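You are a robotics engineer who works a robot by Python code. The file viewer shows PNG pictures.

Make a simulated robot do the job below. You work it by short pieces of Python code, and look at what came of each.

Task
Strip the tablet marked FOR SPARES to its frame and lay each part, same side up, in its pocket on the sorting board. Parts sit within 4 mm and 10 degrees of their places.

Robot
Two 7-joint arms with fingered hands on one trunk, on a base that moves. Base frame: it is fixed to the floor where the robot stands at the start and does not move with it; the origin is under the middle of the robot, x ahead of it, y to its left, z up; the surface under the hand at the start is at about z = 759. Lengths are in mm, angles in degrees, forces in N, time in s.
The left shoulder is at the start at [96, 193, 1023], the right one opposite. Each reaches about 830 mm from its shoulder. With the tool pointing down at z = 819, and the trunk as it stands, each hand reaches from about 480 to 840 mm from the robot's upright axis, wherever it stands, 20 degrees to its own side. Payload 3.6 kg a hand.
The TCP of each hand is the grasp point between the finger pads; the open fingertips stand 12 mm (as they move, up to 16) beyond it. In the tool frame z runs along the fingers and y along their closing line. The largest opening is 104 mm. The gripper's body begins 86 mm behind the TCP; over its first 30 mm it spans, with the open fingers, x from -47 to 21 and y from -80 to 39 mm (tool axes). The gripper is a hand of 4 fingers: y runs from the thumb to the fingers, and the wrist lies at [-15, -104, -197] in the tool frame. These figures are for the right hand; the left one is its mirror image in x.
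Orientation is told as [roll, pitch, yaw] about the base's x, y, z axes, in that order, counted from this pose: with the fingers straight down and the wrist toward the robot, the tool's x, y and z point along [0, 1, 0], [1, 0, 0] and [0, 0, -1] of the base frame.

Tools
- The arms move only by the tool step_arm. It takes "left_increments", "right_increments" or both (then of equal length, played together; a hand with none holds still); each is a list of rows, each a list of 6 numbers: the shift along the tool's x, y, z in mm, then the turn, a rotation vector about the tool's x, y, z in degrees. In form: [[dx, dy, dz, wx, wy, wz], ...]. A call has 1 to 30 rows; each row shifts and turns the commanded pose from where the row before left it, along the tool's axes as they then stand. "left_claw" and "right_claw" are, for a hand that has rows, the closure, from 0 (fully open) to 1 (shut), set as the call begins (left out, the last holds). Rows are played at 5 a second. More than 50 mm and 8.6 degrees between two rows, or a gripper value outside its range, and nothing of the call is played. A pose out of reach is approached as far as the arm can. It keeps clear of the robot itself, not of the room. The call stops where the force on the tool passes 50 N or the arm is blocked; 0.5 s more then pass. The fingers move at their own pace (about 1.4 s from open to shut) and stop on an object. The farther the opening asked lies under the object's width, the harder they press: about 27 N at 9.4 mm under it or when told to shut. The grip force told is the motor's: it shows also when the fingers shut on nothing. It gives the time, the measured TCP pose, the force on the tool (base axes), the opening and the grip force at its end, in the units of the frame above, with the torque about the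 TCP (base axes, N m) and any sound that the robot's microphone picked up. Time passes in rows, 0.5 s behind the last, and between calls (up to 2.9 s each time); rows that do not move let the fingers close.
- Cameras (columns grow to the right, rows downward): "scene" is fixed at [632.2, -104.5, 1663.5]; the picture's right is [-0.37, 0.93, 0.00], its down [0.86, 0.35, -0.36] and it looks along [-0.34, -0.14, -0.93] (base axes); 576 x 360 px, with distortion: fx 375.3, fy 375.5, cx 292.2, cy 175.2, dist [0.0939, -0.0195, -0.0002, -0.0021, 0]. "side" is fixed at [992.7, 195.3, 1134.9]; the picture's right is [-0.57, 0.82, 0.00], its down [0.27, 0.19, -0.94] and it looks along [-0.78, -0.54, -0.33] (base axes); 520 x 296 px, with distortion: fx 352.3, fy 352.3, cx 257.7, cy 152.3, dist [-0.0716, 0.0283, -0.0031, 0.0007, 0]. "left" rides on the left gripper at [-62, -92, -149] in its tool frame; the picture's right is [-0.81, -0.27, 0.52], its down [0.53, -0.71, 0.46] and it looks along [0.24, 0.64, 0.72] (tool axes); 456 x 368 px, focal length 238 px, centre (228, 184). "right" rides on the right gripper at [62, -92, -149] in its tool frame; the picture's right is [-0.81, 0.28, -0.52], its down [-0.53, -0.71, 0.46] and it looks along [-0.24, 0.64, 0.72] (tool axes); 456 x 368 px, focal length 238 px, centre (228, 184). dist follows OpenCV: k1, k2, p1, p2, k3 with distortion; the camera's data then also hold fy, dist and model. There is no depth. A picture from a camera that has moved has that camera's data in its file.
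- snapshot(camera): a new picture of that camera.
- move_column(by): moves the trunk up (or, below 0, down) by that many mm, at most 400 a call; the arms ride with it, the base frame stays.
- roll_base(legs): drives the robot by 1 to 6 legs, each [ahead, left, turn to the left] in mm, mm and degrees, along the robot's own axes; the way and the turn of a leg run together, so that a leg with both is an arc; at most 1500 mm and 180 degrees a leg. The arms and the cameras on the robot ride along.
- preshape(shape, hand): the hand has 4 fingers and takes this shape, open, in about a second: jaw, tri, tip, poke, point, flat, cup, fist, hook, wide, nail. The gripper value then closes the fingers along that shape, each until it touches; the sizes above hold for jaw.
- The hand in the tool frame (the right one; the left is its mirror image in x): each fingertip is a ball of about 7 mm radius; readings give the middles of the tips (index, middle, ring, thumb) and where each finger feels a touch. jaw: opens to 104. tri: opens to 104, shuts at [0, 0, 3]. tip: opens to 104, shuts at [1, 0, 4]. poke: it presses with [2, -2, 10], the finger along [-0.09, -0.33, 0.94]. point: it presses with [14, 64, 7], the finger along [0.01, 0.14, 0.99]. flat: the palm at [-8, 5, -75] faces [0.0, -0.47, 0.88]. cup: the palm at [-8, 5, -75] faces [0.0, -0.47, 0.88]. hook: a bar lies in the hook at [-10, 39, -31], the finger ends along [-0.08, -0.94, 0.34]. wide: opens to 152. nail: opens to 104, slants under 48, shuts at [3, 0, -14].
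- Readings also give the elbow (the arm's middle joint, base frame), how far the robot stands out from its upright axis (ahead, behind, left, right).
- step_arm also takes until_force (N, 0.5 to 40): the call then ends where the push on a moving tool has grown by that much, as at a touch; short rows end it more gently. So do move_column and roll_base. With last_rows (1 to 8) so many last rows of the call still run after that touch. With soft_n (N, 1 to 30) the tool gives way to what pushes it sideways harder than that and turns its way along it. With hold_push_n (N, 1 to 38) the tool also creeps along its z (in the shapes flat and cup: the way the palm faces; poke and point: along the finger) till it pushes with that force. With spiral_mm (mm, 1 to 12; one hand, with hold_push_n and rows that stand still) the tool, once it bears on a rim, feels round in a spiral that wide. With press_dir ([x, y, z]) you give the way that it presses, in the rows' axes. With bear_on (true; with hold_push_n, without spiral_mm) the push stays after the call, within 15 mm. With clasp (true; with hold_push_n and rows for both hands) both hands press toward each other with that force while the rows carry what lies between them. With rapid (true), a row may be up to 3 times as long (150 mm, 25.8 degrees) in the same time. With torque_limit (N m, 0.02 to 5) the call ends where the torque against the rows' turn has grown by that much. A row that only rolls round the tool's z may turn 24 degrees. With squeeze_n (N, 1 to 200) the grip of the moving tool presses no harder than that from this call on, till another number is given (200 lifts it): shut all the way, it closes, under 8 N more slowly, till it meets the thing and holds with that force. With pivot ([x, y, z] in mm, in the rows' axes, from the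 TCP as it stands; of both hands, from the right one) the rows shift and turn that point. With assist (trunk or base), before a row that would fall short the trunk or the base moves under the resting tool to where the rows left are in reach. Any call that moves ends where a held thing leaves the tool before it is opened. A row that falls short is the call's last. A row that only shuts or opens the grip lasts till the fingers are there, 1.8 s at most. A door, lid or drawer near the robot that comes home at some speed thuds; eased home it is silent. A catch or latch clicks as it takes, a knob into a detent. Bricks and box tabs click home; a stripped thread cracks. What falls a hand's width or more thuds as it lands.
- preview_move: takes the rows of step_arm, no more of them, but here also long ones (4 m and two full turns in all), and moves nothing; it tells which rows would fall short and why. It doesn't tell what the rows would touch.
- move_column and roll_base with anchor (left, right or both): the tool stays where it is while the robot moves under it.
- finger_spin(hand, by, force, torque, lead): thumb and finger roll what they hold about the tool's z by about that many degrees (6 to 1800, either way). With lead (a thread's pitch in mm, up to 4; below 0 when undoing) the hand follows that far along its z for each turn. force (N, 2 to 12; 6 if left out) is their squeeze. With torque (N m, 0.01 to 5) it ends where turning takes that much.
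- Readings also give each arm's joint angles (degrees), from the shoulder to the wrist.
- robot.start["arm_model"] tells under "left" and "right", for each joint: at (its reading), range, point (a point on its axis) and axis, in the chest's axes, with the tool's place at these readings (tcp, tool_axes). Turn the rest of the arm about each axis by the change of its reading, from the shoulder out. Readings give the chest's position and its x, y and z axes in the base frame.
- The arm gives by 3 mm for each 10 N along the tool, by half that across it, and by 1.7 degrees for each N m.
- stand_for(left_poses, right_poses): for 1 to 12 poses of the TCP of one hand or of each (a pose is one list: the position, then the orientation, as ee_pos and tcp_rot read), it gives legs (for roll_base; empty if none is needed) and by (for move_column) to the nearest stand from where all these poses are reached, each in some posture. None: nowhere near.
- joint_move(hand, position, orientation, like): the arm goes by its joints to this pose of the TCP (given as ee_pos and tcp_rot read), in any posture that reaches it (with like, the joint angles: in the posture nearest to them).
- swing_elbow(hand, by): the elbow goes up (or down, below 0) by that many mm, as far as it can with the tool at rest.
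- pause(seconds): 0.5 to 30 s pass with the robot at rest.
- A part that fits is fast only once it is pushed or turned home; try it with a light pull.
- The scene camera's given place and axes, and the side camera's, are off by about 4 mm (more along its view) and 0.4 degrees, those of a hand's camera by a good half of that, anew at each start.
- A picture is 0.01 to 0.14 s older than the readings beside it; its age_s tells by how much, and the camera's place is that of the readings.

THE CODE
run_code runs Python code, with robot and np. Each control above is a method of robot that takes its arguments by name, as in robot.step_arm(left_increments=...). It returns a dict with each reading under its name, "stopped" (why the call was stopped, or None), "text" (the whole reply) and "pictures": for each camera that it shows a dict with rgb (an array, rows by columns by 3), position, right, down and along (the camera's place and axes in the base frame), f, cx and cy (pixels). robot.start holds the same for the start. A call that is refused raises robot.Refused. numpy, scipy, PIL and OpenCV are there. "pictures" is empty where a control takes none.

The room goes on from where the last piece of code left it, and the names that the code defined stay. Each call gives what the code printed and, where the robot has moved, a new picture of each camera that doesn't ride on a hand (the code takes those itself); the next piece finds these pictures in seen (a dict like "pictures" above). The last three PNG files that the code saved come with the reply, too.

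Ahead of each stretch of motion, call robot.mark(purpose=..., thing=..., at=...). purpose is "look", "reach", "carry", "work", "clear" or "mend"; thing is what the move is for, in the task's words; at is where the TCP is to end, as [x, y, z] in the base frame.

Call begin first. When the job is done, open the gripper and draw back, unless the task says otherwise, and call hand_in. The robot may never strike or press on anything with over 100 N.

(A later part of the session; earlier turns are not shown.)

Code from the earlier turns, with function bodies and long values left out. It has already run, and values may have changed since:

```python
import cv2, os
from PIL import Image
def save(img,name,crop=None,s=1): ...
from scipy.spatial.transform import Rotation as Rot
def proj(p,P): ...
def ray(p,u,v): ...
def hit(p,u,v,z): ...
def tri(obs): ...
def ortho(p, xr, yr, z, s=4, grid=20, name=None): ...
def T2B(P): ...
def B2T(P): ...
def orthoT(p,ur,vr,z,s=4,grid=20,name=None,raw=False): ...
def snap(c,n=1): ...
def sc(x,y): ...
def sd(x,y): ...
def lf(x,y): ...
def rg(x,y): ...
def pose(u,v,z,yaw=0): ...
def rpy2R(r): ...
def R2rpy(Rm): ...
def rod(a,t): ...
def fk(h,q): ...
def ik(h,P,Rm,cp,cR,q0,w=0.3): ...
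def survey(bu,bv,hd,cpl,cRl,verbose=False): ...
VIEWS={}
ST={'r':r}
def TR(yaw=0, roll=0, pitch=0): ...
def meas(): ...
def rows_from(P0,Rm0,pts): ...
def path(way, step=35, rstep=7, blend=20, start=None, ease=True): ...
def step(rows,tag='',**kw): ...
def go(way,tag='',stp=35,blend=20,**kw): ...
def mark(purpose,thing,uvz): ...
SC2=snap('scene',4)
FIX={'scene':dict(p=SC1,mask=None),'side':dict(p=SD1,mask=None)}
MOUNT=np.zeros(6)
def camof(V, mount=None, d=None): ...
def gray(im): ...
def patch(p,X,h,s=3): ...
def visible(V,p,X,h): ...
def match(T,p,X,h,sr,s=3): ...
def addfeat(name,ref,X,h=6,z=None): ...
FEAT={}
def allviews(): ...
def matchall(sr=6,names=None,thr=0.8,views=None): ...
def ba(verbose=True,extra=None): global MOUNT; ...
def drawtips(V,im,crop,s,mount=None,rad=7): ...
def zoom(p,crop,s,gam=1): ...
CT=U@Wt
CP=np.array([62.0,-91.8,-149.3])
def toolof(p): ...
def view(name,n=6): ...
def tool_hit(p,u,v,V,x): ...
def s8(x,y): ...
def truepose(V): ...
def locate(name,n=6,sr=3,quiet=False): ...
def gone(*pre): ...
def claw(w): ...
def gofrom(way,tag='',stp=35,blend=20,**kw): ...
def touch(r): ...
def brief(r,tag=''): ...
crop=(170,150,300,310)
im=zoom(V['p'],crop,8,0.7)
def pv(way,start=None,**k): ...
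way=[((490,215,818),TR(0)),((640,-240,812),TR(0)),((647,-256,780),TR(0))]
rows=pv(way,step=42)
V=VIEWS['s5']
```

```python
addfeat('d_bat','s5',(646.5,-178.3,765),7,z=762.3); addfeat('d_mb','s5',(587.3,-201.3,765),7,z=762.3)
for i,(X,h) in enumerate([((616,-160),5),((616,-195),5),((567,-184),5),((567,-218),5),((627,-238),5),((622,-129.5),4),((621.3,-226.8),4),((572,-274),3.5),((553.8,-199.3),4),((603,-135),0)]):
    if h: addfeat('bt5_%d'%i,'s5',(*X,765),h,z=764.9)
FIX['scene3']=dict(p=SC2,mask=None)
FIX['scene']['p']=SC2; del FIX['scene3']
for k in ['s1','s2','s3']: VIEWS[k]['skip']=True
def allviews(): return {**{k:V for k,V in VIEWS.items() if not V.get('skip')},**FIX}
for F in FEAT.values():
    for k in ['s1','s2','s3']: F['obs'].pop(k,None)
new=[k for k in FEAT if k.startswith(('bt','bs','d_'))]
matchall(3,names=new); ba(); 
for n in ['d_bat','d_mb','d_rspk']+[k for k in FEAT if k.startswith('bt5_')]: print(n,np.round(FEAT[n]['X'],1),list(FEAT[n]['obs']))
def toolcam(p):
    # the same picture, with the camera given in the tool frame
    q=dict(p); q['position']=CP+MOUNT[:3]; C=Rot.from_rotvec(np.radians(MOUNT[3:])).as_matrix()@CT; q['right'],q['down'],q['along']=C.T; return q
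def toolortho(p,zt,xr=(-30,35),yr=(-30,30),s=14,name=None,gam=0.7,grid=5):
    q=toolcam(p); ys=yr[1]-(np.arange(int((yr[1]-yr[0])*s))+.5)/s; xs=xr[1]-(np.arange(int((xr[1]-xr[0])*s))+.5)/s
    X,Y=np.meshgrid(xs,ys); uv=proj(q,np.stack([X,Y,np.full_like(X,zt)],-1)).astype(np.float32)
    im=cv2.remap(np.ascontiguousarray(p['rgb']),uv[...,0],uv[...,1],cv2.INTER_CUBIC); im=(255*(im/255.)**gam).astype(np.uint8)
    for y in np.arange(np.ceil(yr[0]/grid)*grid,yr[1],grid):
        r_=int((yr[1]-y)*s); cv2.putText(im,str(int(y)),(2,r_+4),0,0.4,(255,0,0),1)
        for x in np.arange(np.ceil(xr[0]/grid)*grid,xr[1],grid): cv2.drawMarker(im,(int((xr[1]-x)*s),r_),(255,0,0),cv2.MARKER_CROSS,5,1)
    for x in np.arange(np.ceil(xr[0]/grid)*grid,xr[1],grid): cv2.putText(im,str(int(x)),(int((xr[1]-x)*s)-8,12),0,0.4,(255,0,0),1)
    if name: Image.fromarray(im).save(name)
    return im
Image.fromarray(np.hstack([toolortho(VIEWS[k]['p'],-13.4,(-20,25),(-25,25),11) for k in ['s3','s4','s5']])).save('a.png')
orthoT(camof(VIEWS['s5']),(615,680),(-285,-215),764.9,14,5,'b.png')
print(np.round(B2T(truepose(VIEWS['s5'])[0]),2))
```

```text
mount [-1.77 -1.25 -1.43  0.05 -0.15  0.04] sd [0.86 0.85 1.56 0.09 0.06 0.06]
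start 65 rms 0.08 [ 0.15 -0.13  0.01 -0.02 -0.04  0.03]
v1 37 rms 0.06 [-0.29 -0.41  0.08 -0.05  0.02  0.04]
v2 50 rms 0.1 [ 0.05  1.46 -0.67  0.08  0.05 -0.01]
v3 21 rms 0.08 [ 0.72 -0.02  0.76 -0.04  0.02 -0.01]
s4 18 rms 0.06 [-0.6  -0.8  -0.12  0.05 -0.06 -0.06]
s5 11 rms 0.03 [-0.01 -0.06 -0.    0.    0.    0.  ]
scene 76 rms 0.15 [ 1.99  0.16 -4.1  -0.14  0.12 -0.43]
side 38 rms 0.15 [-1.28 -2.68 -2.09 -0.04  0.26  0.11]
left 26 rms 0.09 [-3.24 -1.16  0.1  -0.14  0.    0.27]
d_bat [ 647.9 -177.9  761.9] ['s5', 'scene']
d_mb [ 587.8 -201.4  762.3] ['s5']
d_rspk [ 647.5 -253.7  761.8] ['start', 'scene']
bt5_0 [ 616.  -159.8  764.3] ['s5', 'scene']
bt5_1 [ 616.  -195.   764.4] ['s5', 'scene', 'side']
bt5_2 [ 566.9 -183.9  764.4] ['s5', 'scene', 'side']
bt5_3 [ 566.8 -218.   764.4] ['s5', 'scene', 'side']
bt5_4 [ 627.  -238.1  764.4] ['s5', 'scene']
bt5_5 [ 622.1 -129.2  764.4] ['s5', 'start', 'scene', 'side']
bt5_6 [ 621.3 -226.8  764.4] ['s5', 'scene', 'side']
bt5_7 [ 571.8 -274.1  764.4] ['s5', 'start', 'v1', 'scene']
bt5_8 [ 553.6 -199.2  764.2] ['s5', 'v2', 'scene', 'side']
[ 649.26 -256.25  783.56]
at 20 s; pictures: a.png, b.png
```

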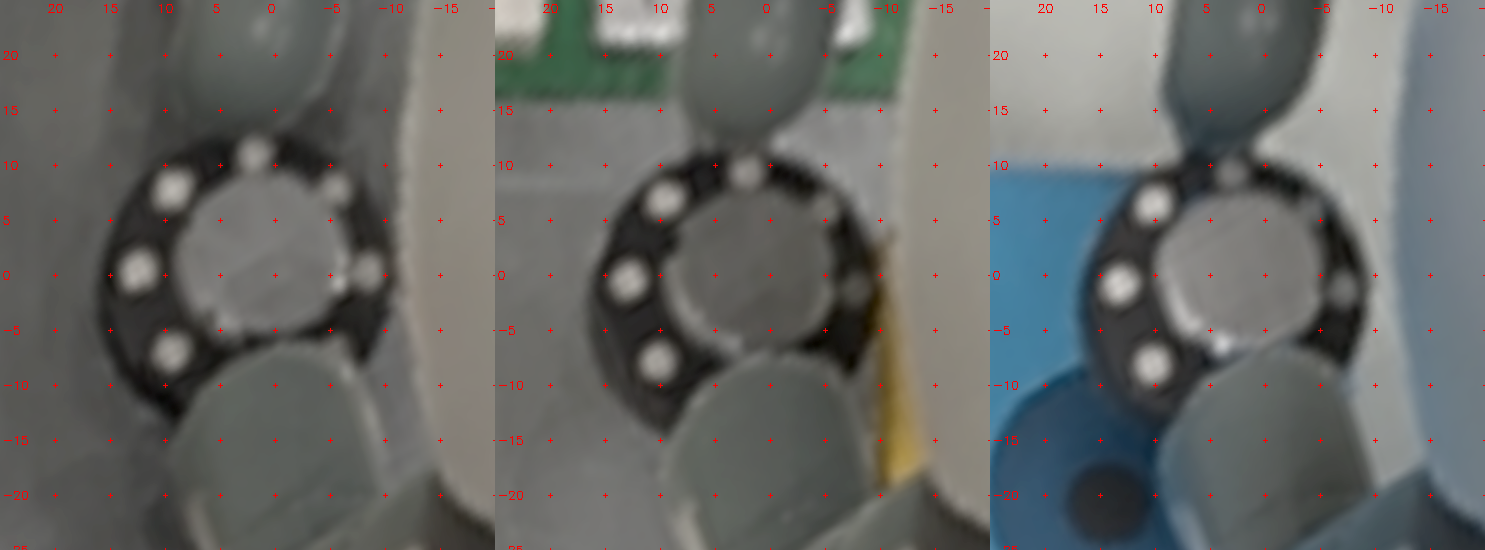

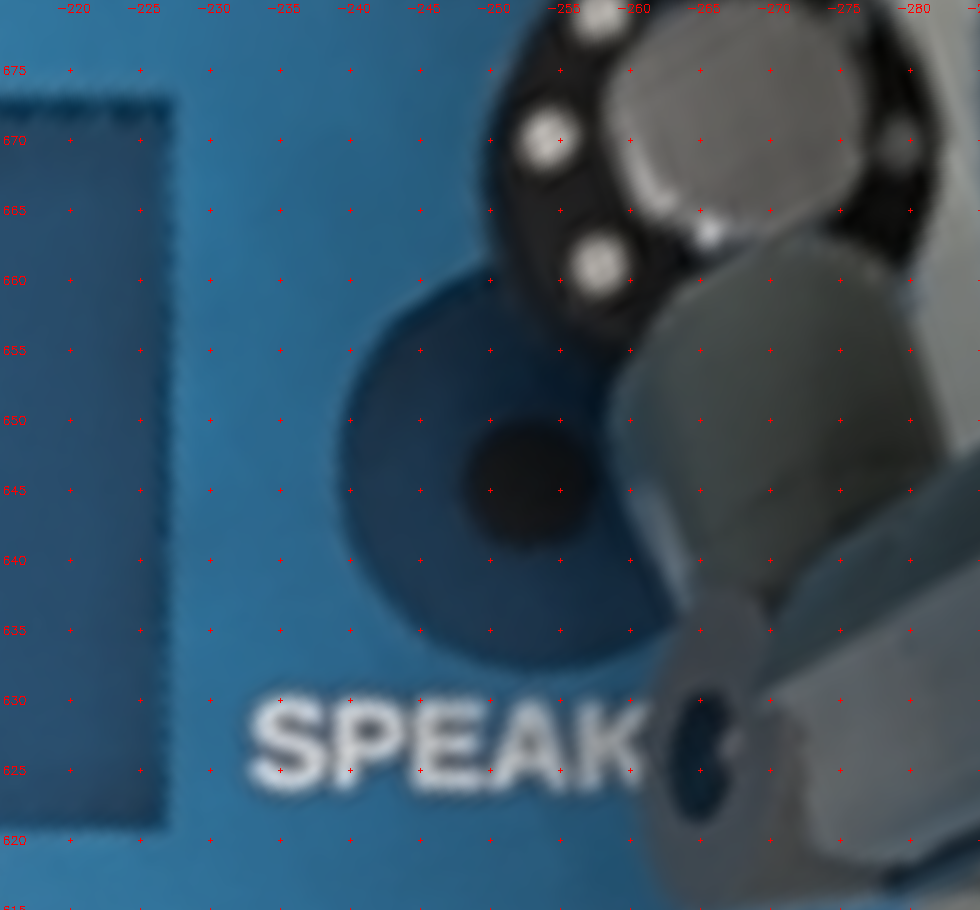

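```python
ST['true']=truepose(VIEWS['s5'])
mark('carry','round speaker',(646.5,-255.9,757))
r=gofrom([((646.5,-255.9,761),TR(0))],'down',stp=12)
V=locate('s6')
def overlay(V,polys,crop=(170,150,300,290),s=8,gam=0.7,name='a.png',tool=()):
    im=zoom(V['p'],crop,s,gam)
    for pl,p,col in [(T2B(q),camof(V),(255,255,0)) for q in polys]+[(np.array(q),toolcam(V['p']),(255,0,255)) for q in tool]:
        for uv in proj(p,pl): cv2.circle(im,(int(round((uv[0]+.5-crop[0])*s-.5)),int(round((uv[1]+.5-crop[1])*s-.5))),1,col,-1)
    if name: Image.fromarray(im).save(name)
    return im
def circ(c,rad,n=48): a=np.linspace(0,2*np.pi,n,endpoint=False); return np.array(c)+np.stack([np.cos(a),np.sin(a),0*a],1)*rad
def rect(c,du,dv,ang=0,stp=1.5):
    cs=np.array([[1,1],[1,-1],[-1,-1],[-1,1],[1,1]])*[du/2,dv/2]; pts=[]
    for a,b in zip(cs[:-1],cs[1:]):
        n=max(2,int(np.linalg.norm(b-a)/stp)); pts+=[a+(b-a)*k/n for k in range(n)]
    t=np.radians(ang); pts=np.array(pts)@np.array([[np.cos(t),np.sin(t)],[-np.sin(t),np.cos(t)]])
    return np.c_[pts,np.zeros(len(pts))]+c
overlay(V,[circ((646.85,-253.7,764.4),14.3)],tool=[circ((2.2,0.3,-11.8),13.2),circ((2.2,0.3,-7.2),13.2)])
```

```text
down t 21.3 uvz [ 645.5 -254.8  760.2] rpy [-0.2  0.2  0.2] F [0.4 0.  0.2] w 19.9 grip 3.3 tips [3.3, 17.6, -13.6] [1.8, -20.0, -13.7] touch [[1.7, 12.7, -7.1], None, None, [1.1, -13.7, -6.5]] 
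locate s6 n 10 rms 0.09 true [ 645.74 -255.44  759.73] [-0.17  0.13  0.14] cam-read [ 647.3 -255.   760.4] read [ 645.5 -254.8  760.2]
at 21 s; pictures: scene, side, a.png
```

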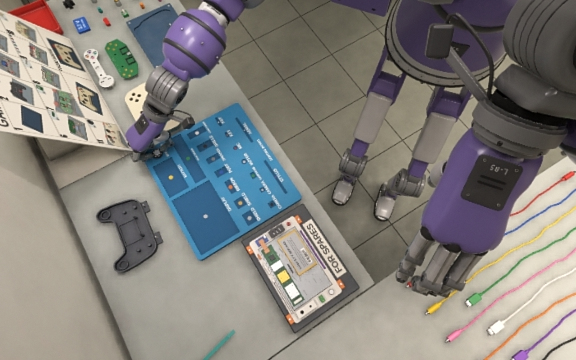

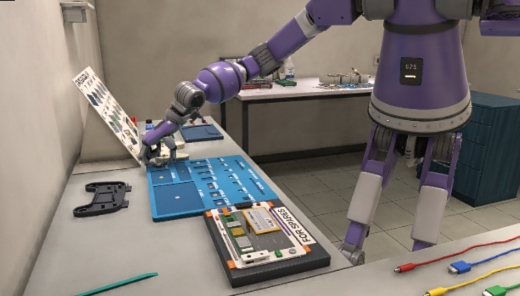

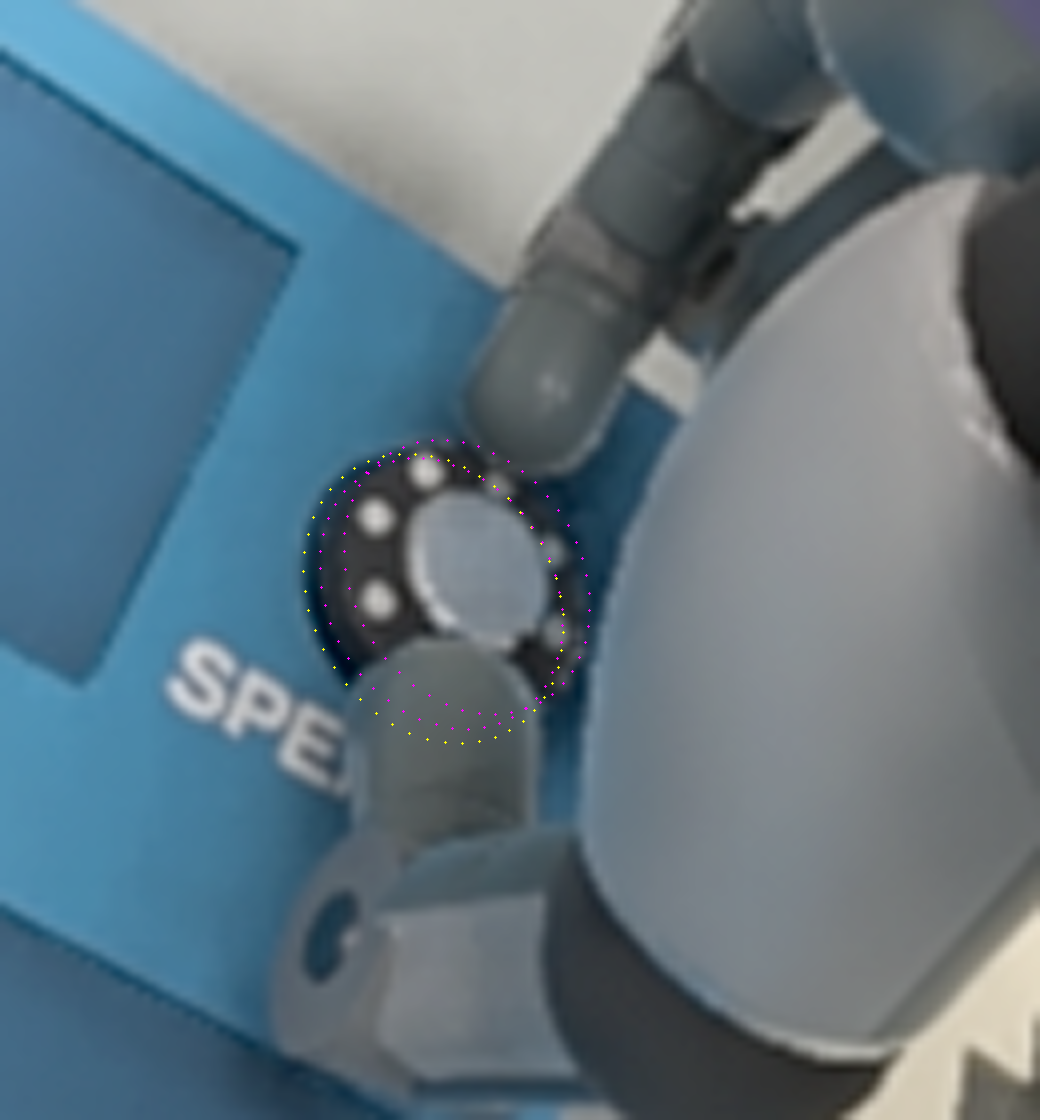

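```python
def tooldelta(duvz):
    return list(np.round(ST['true'][1].T@T2B(duvz),3))+[0,0,0]
r=step([tooldelta((0.8,-0.45,-0.7))]+[[0,0,1,0,0,0]]*8,'set',until_force=2)
V=locate('s7')
overlay(V,[circ((646.85,-253.7,764.4),14.3)],tool=[circ((2.2,0.3,-11.8),13.2),circ((2.2,0.3,-7.2),13.2)])
```

```text
set t 23.5 uvz [ 646.8 -256.1  754.9] rpy [-0.2  0.1  0.2] F [0.4 0.7 0.8] w 20.5 grip 3.0 tips [3.3, 17.6, -13.6] [1.8, -20.0, -13.7] touch [[2.8, 12.6, -7.0], None, None, [2.6, -14.4, -7.1]] STOP stopped in row 8 (right hand): the force on the tool changed by as much as was asked; the commanded pose now l
locate s7 n 11 rms 0.13 true [ 647.23 -256.2   755.11] [-0.12  0.15  0.14] cam-read [ 648.5 -256.5  754.7] read [ 646.8 -256.1  754.9]
at 23 s; pictures: scene, side, a.png
```

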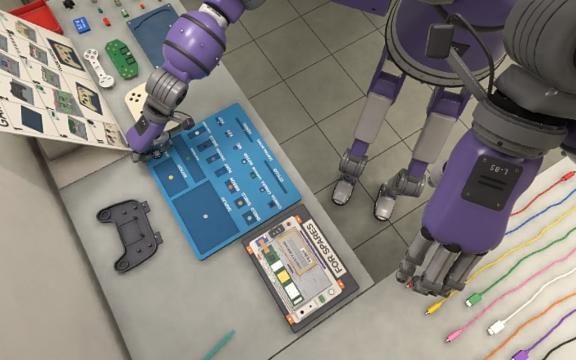

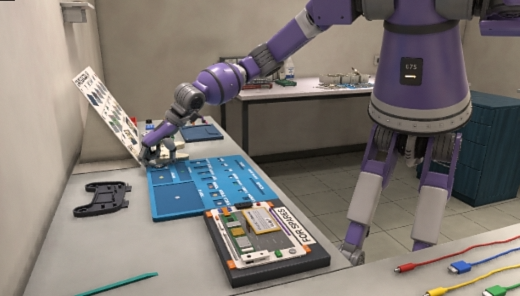

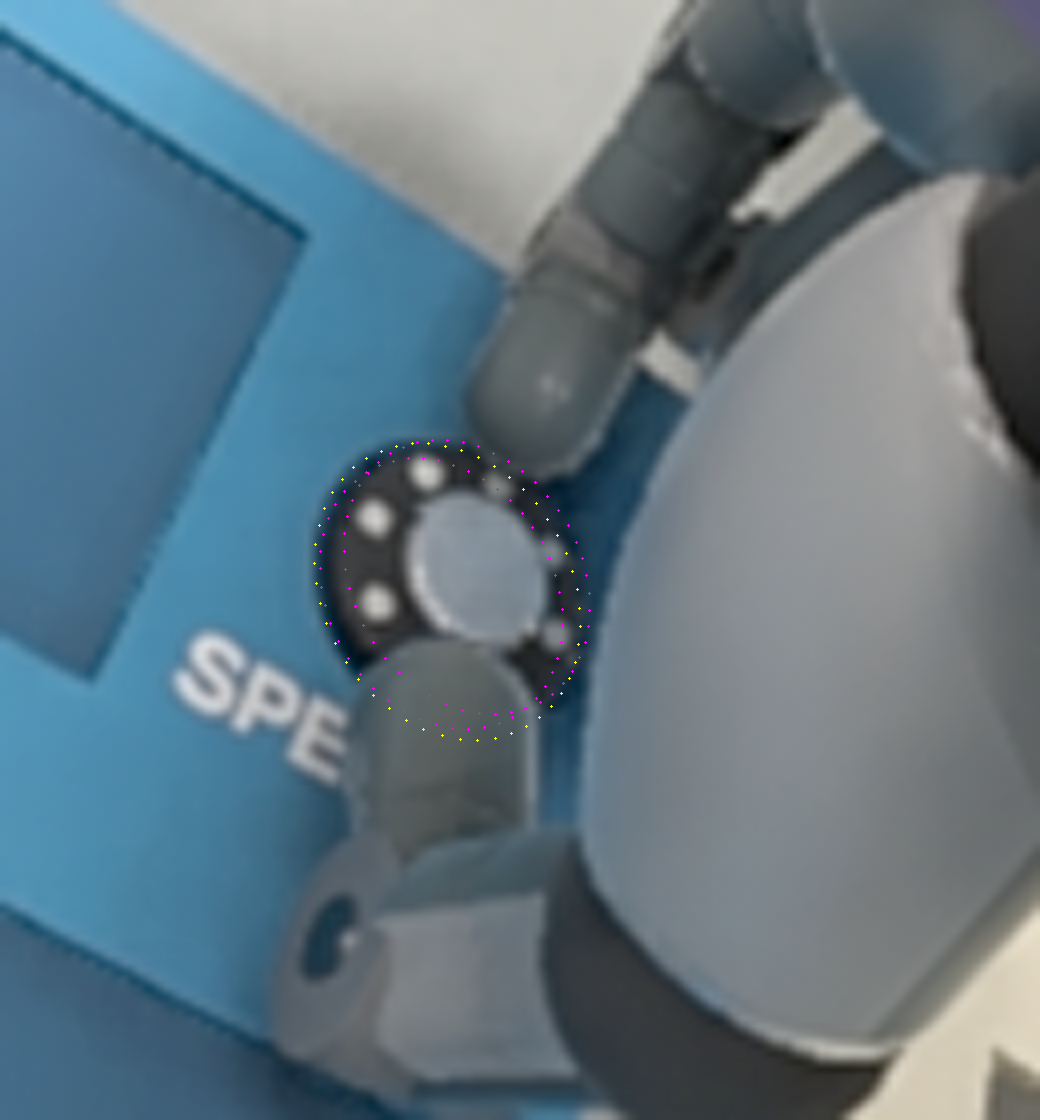

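```python
mark('clear','round speaker',(640,-250,790))
r=step([[0,0,-0.8,0,0,0],[0,0,-1,0,0,0],[0,0,-6,0,0,0],[0,0,-12,0,0,0],[0,0,-12,0,0,0]],'release',right_claw=claw(32))
V=locate('s8')
overlay(V,[circ((646.85,-253.7,764.4),14.3),circ((646.85,-253.7,766.7),13.2)])
orthoT(camof(V),(615,680),(-285,-215),766.7,14,5,'b.png')
```

```text
release t 25.7 uvz [ 647.4 -253.9  786.8] rpy [-0.2  0.1  0.2] F [0.2 0.  0.6] w 32.0 grip 0.0 tips [2.1, 23.5, -13.4] [2.2, -23.6, -15.1] touch None 
locate s8 n 11 rms 0.1 true [ 646.51 -254.65  787.01] [-0.04  0.12  0.14] cam-read [ 645.8 -253.9  786.6] read [ 647.4 -253.9  786.8]
at 26 s; pictures: scene, side, a.png, b.png
```

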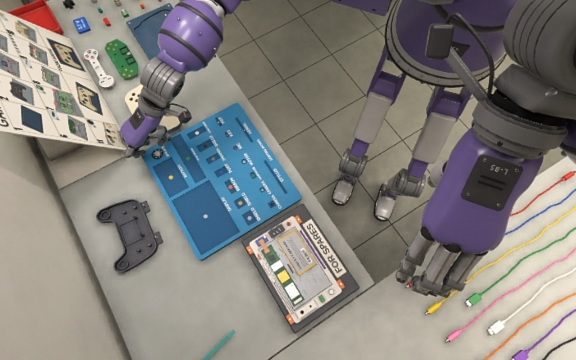

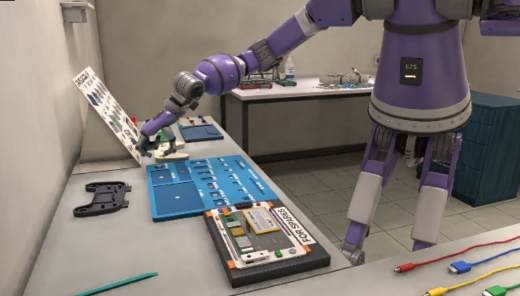

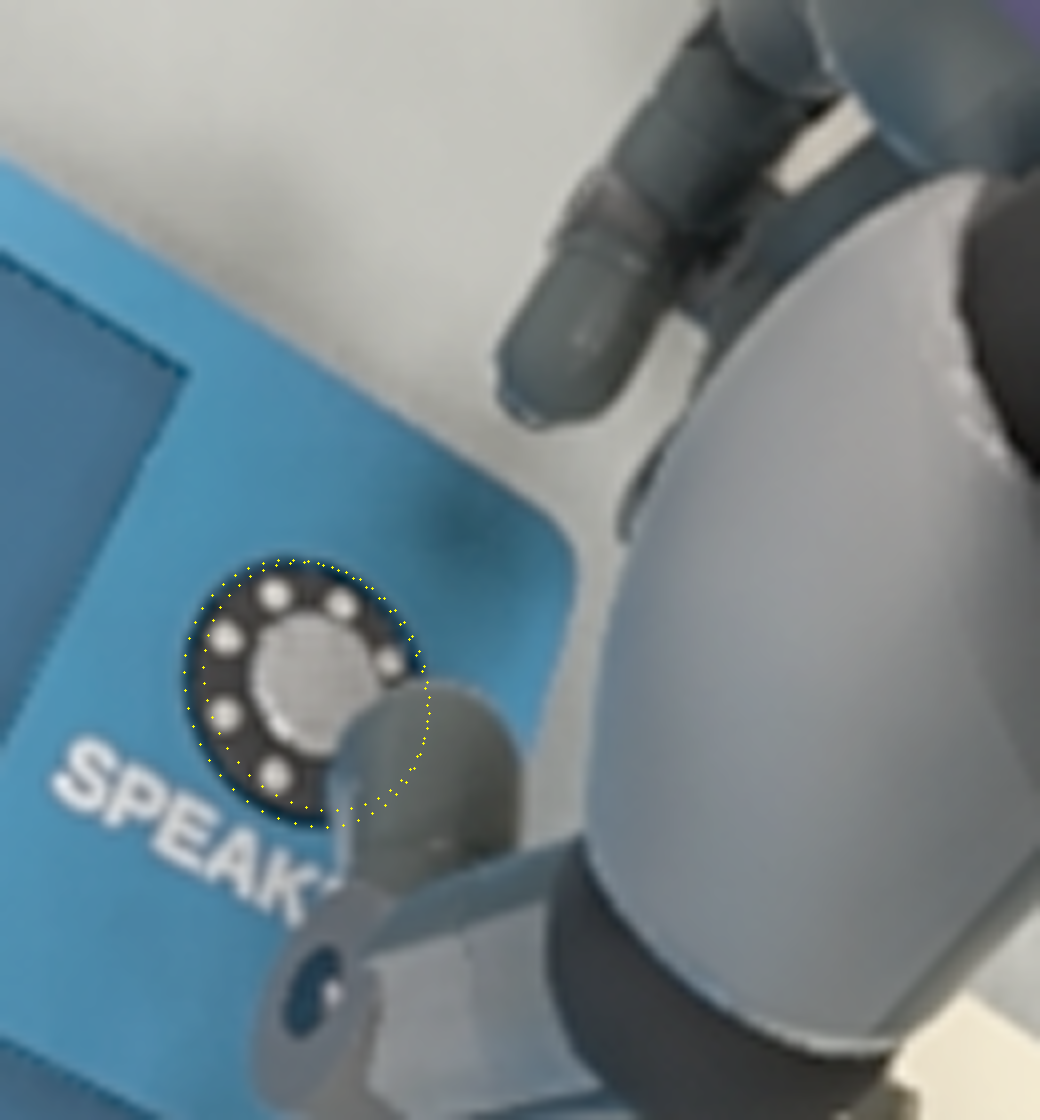

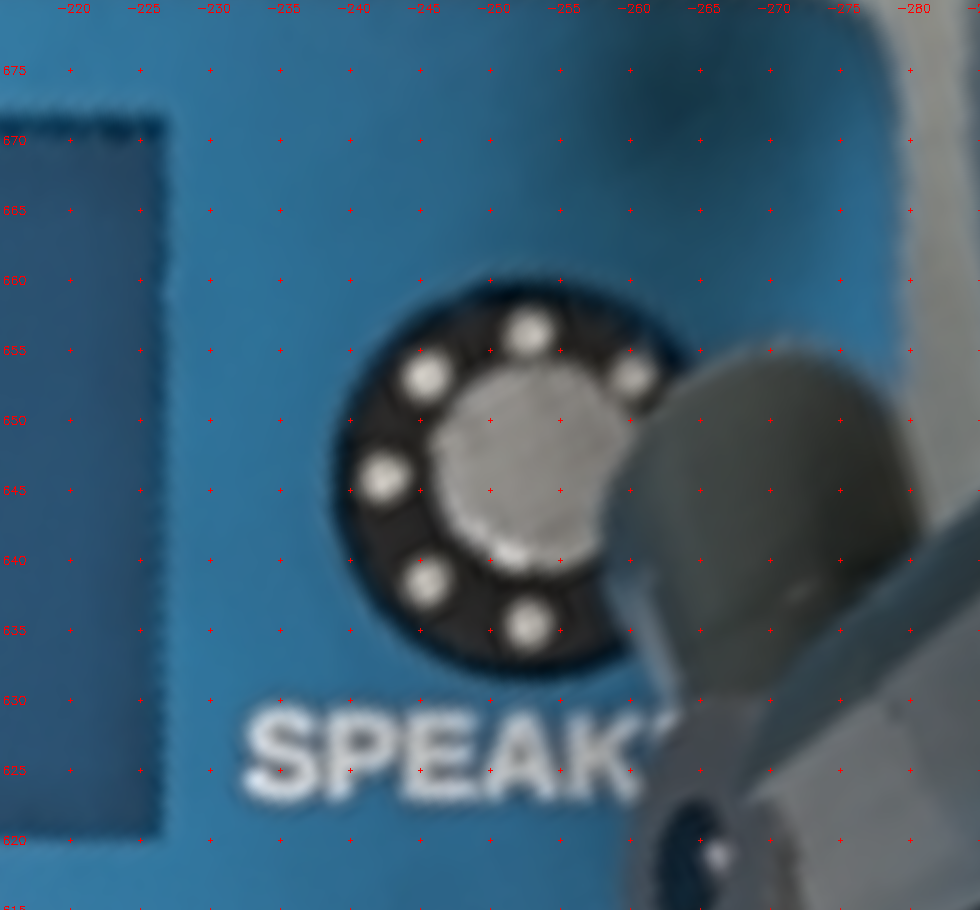

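```python
gone('d_rspk')
for k in ['s6','s7']:
    VIEWS[k]['skip']=True
    for F in FEAT.values(): F['obs'].pop(k,None)
EX=lambda m:(m[:3]-[-1.8,-2.25,0.3])/[0.4,0.35,0.5]
ba(extra=EX)
for n in FEAT:
    F=FEAT[n]
    if len(F['obs'])<2: F['X']=B2T(hit(camof(allviews()[F['ref']]),*F['uv'],F['X'][2]-1.8))
matchall(2); ba(extra=EX)
for n,F in FEAT.items():
    if not n.startswith(('bt','bs')) or n in('bt0','bt5_1'): print(n,np.round(F['X'],1),len(F['obs']),end=' | ')
def multi(names,ur,vr,z,s=10,grid=5,name='a.png',gam=0.8,vert=False):
    ims=[]
    for k in names:
        V=allviews()[k]; p=camof(V); p['rgb']=(255*(p['rgb']/255.)**gam).astype(np.uint8)
        ims.append(orthoT(p,ur,vr,z,s,grid))
    Image.fromarray((np.vstack if vert else np.hstack)(ims)).save(name)
multi(['v1','v2','start'],(450,575),(75,130),783,9,5,'a.png')
multi(['v2','s4','start'],(505,575),(130,290),783,6.5,5,'b.png',vert=True)
```

```text
mount [-1.79 -2.05  0.13  0.03 -0.12  0.06] sd [0.36 0.32 0.48 0.09 0.06 0.06]
start 65 rms 0.08 [ 0.26  0.22 -0.17  0.   -0.03  0.04]
v1 37 rms 0.06 [-0.38 -0.36  0.02 -0.04  0.03  0.04]
v2 50 rms 0.1 [ 0.01  1.48 -0.64  0.08  0.06 -0.01]
v3 21 rms 0.09 [ 0.71 -0.02  0.82 -0.04  0.03 -0.01]
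s4 18 rms 0.06 [-0.61 -0.8  -0.05  0.05 -0.05 -0.06]
s5 12 rms 0.02 [-0.09  0.24 -0.14  0.    0.    0.02]
s8 11 rms 0.03 [ 0.13 -0.72  0.26 -0.01  0.   -0.04]
scene 76 rms 0.15 [ 1.56 -0.2  -5.69 -0.09  0.14 -0.45]
side 38 rms 0.15 [-1.98 -2.53 -3.38 -0.02  0.25  0.09]
left 26 rms 0.09 [-3.64 -0.79 -1.3  -0.11  0.03  0.25]
mount [-1.79 -2.05  0.14  0.03 -0.13  0.05] sd [0.36 0.32 0.48 0.09 0.06 0.06]
start 67 rms 0.08 [ 0.26  0.21 -0.19  0.01 -0.04  0.04]
v1 37 rms 0.06 [-0.37 -0.35  0.04 -0.04  0.04  0.04]
v2 50 rms 0.09 [ 0.01  1.48 -0.64  0.08  0.06 -0.01]
v3 21 rms 0.09 [ 0.71 -0.02  0.82 -0.04  0.02 -0.01]
s4 19 rms 0.06 [-0.62 -0.8  -0.05  0.05 -0.05 -0.06]
s5 12 rms 0.02 [-0.09  0.24 -0.14  0.    0.    0.03]
s8 12 rms 0.03 [ 0.13 -0.72  0.27 -0.01  0.   -0.04]
scene 71 rms 0.13 [ 1.5  -0.45 -5.56 -0.08  0.13 -0.45]
side 36 rms 0.14 [-1.92 -2.38 -2.9  -0.03  0.2   0.08]
left 26 rms 0.09 [-3.68 -0.82 -1.32 -0.11  0.02  0.25]
d_disp [622.  -39.5 760.3] 4 | d_sh1 [534.9  23.4 760.3] 4 | d_sh2 [534.2 -22.8 760.3] 4 | d_rib [533.6 -72.8 760.2] 4 | d_spk [ 532.7 -165.1  760.2] 4 | d_gr [ 532.4 -208.7  760.3] 3 | d_lens [ 532.3 -254.6  760.3] 4 | d_cam1 [470.7  23.5 760.5] 6 | d_cam2 [470.3 -22.2 760.2] 6 | d_ear [469.9 -68.2 760.3] 3 | d_mot [ 469.6 -114.3  760.3] 4 | d_mic [ 469.1 -160.1  760.3] 2 | bt0 [564.1 -23.3 762.8] 3 | d_rspk [ 646.4 -253.5  760.2] 2 | d_port [ 533.4 -120.9  760.4] 3 | cl1 [440.1 270.8 776.9] 6 | cl2 [438.4  94.8 777. ] 3 | cl3 [575.9 269.9 777. ] 4 | cl4 [574.4  93.5 777. ] 3 | lens1 [546.3 272.6 786.7] 7 | lens2 [524.1 272.6 786.7] 7 | ear [493.8 273.2 781.8] 4 | mot [469.7 274.7 773.8] 2 | fs1 [425.7 243.1 773.3] 6 | fs2 [425.6 214.1 773.3] 5 | fs3 [425.6 186.2 773.3] 6 | fs4 [425.6 157.2 773.3] 6 | fs5 [424.5 122.9 773.3] 4 | bar1 [471.2 193.1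 783.4] 5 | bar2 [471.2 161.3 783.4] 5 | li1 [497.9 190.  783.4] 3 | li2 [497.9 159.3 783.4] 4 | li3 [496.8 134.7 783.5] 4 | rs1 [483.6 244.6 782.6] 5 | rs2 [473.3 234.5 782.4] 3 | rs3 [494.  234.4 782.7] 4 | rs0 [483.8 234.5 784.2] 3 | gold [541.1 187.7 783.2] 1 | silv [541.1 223.7 783.2] 1 | chip [540.6 137.3 780.7] 4 | mic [464.7  91.7 781.6] 3 | dc1 [457.4 260.7 777.8] 7 | dc2 [456.2 104.3 777.9] 5 | dc3 [557.9 260.  777.7] 7 | conn [540.4 248.  783.4] 6 | key1 [564.8 119.1 778. ] 6 | mb1 [526.9 253.7 779.5] 6 | grille [498.3  91.  785.2] 1 | usb [529.   87.6 781.1] 2 | rib1 [541.4  93.5 783.3] 2 | d_bat [ 646.9 -177.7  760.3] 3 | d_mb [ 586.7 -201.1  760.3] 2 | bt5_1 [ 615.  -194.7  762.8] 4 |
at 26 s; pictures: a.png, b.png
```

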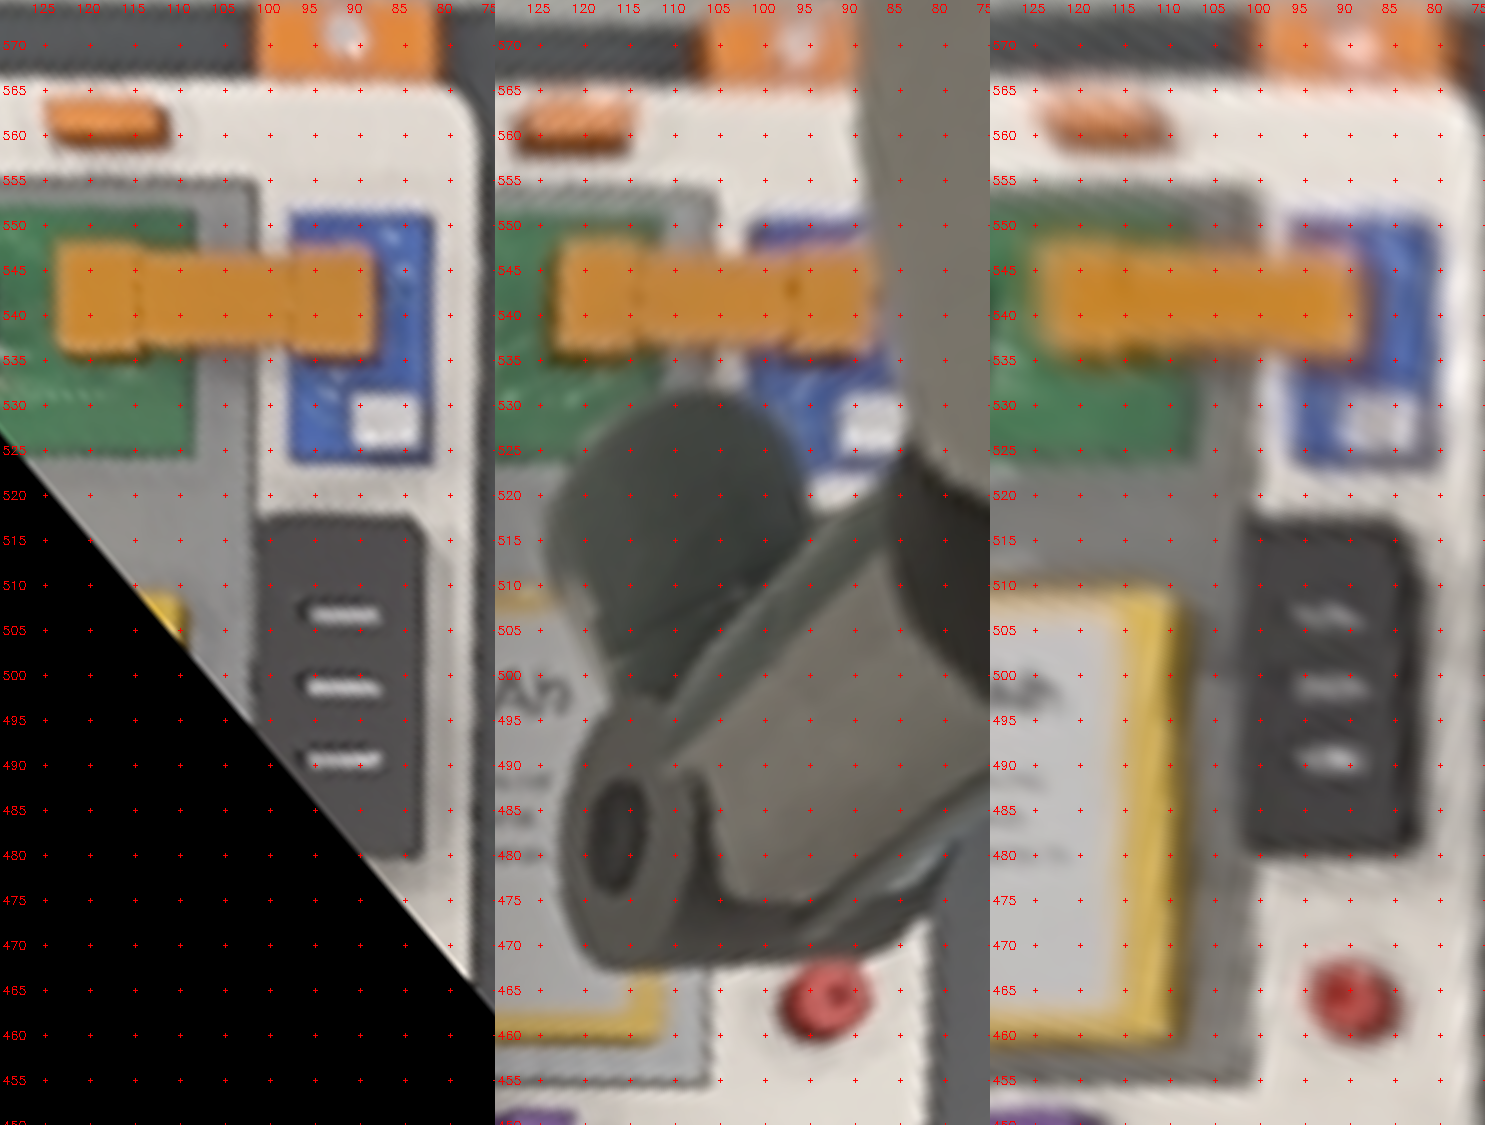

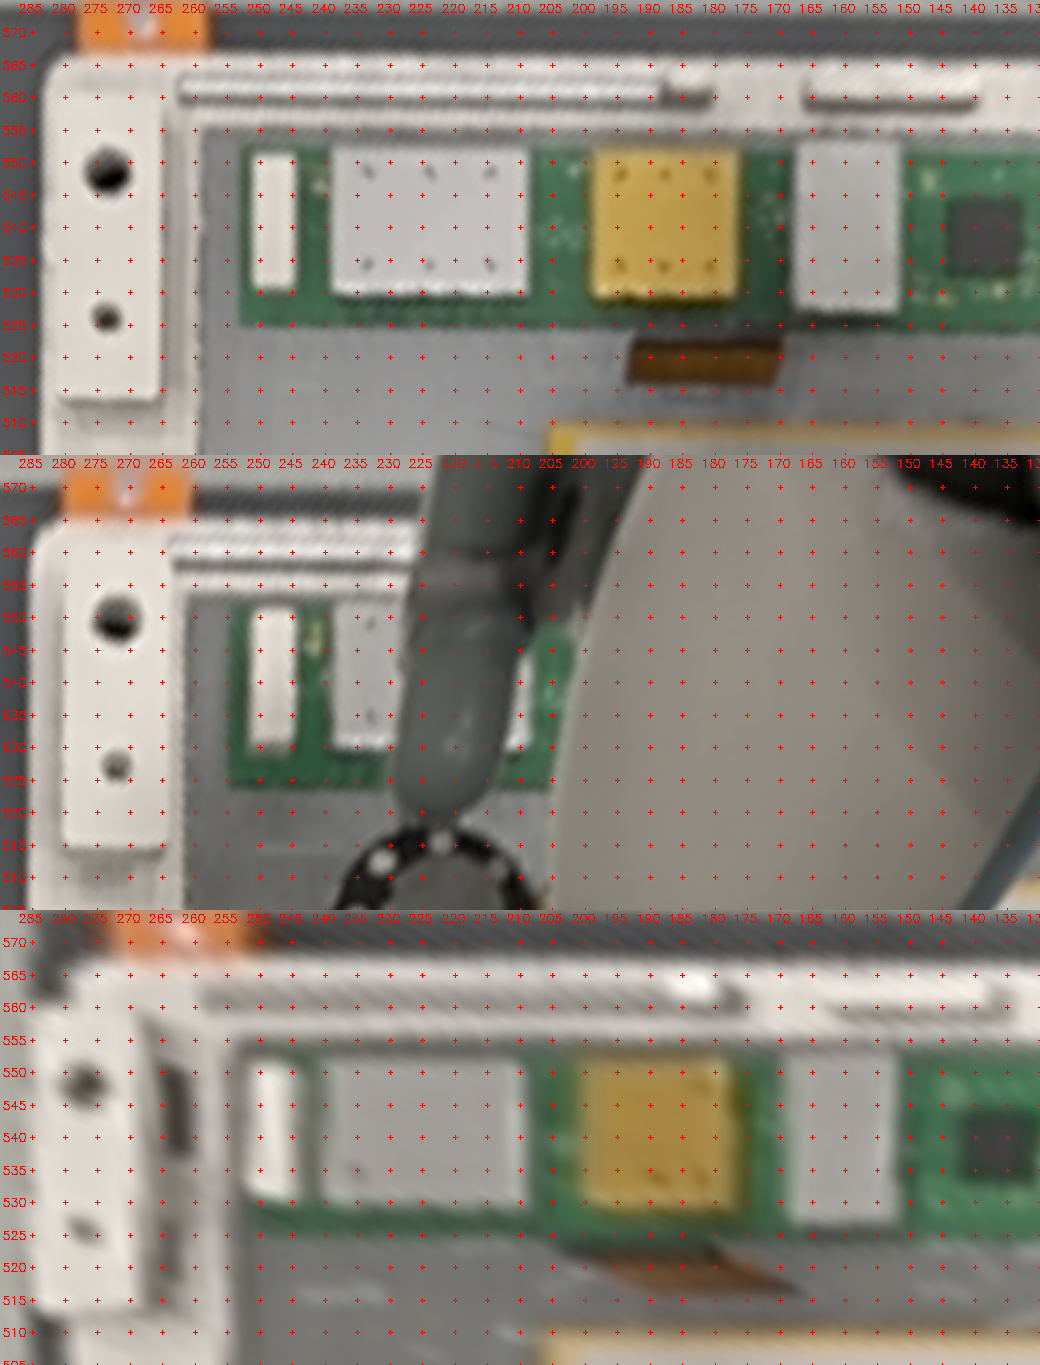

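```python
ZB=762.8; ZF=760.3; ZT=777.8; YAW=-0.47
def fitrect(vn,c,du,dv,z=ZB,s=8,ch=None,rng=2.0):
    # edges of a dark pocket in the rectified picture
    p=camof(allviews()[vn]); h=max(du,dv)/2+5
    im=orthoT(p,(c[0]-h,c[0]+h),(c[1]-h,c[1]+h),z,s,raw=True).astype(np.float32)[...,2]
    n=im.shape[0]; t=h-(np.arange(n)+.5)/s; out=[]
    for ax,(d,e) in enumerate([(du,dv),(dv,du)]):
        sel=np.abs(t)<max(e/2-1.5,1); pr=im[:,sel].mean(1) if ax==0 else im[sel].mean(0)
        g=np.gradient(cv2.GaussianBlur(pr[:,None],(0,0),2)[:,0]); ed=[]
        for sg in (1,-1):
            m=np.abs(t-sg*d/2)<rng; gg=np.where(m,-sg*g,-1e9); i=gg.argmax(); w=np.clip(-sg*g[i-5:i+6],0,None)**3; ed.append((t[i-5:i+6]*w).sum()/w.sum())
        out+=[c[ax]+np.mean(ed),ed[0]-ed[1]]
    return np.round([out[0],out[2],out[1],out[3]],2)
for n,c,du,dv,vs in [('silver',(534.9,23.4),24.5,32.5,['v1','start']),('gold',(534.2,-22.8),24.5,24.5,['v1','start']),('ribbon',(533.6,-72.8),14.5,37.5,['v1','start']),('port',(533.4,-120.9),30,18,['start']),
  ('spk',(532.7,-165.1),34,16.5,['start']),('grille',(532.4,-208.7),40,20.5,['v1']),('lens',(532.3,-254.6),48,18.5,['v1','start']),('cam1',(470.7,23.5),15.5,15.5,['v1','start']),('cam2',(470.3,-22.2),11.5,11.5,['v1','start']),
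  ('ear',(469.9,-68.2),11.5,17.5,['v1','start']),('mot',(469.6,-114.3),14,14,['v1','start']),('mic',(469.1,-160.1),11,11,['v1','start']),('key1',(468.6,-206),7,15.5,['start']),('stylus',(425,-34),6.5,106,['start']),('bat',(646.9,-177.7),52,98,['s5','s8']),('disp',(622,-39.5),103,158,['start'])]:
    print(n,[fitrect(v,c,du,dv).tolist() for v in vs])
orthoT(camof(dict(p=snap('scene',6),d=FIX['scene']['d'])),(390,700),(-290,60),ZB,4,20,'a.png')
multi(['v1'],(440,560),(-280,50),ZB,4.5,10,'b.png')
```

```text
silver [[534.21, 23.0, 25.45, 32.61], [534.33, 23.03, 25.02, 32.88]]
gold [[533.82, -22.99, 25.38, 24.8], [534.0, -23.04, 25.23, 24.66]]
ribbon [[533.33, -72.99, 15.37, 37.72], [533.34, -72.99, 15.37, 37.76]]
port [[532.91, -120.96, 31.4, 18.54]]
spk [[532.03, -164.83, 36.24, 16.37]]
grille [[532.1, -208.77, 41.26, 20.76]]
lens [[532.03, -254.62, 48.63, 18.89], [531.93, -254.91, 48.64, 18.72]]
cam1 [[469.78, 23.45, 17.46, 15.68], [470.27, 23.49, 16.51, 15.86]]
cam2 [[470.19, -22.5, 11.72, 11.73], [469.73, -22.56, 12.51, 11.87]]
ear [[469.74, -68.41, 11.67, 17.75], [469.76, -68.46, 11.63, 17.86]]
mot [[468.38, -114.38, 15.57, 13.75], [468.61, -114.5, 15.32, 13.0]]
mic [[468.0, -160.43, 12.78, 10.99], [468.04, -160.42, 12.47, 10.75]]
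key1 [[467.97, -206.45, 8.09, 15.55]]
stylus [[424.0, -34.07, 7.16, 106.73]]
bat [[646.62, -177.89, 52.67, 98.49], [646.57, -177.82, 52.61, 98.45]]
disp [[621.63, -39.51, 103.88, 158.86]]
at 26 s; pictures: a.png, b.png
```

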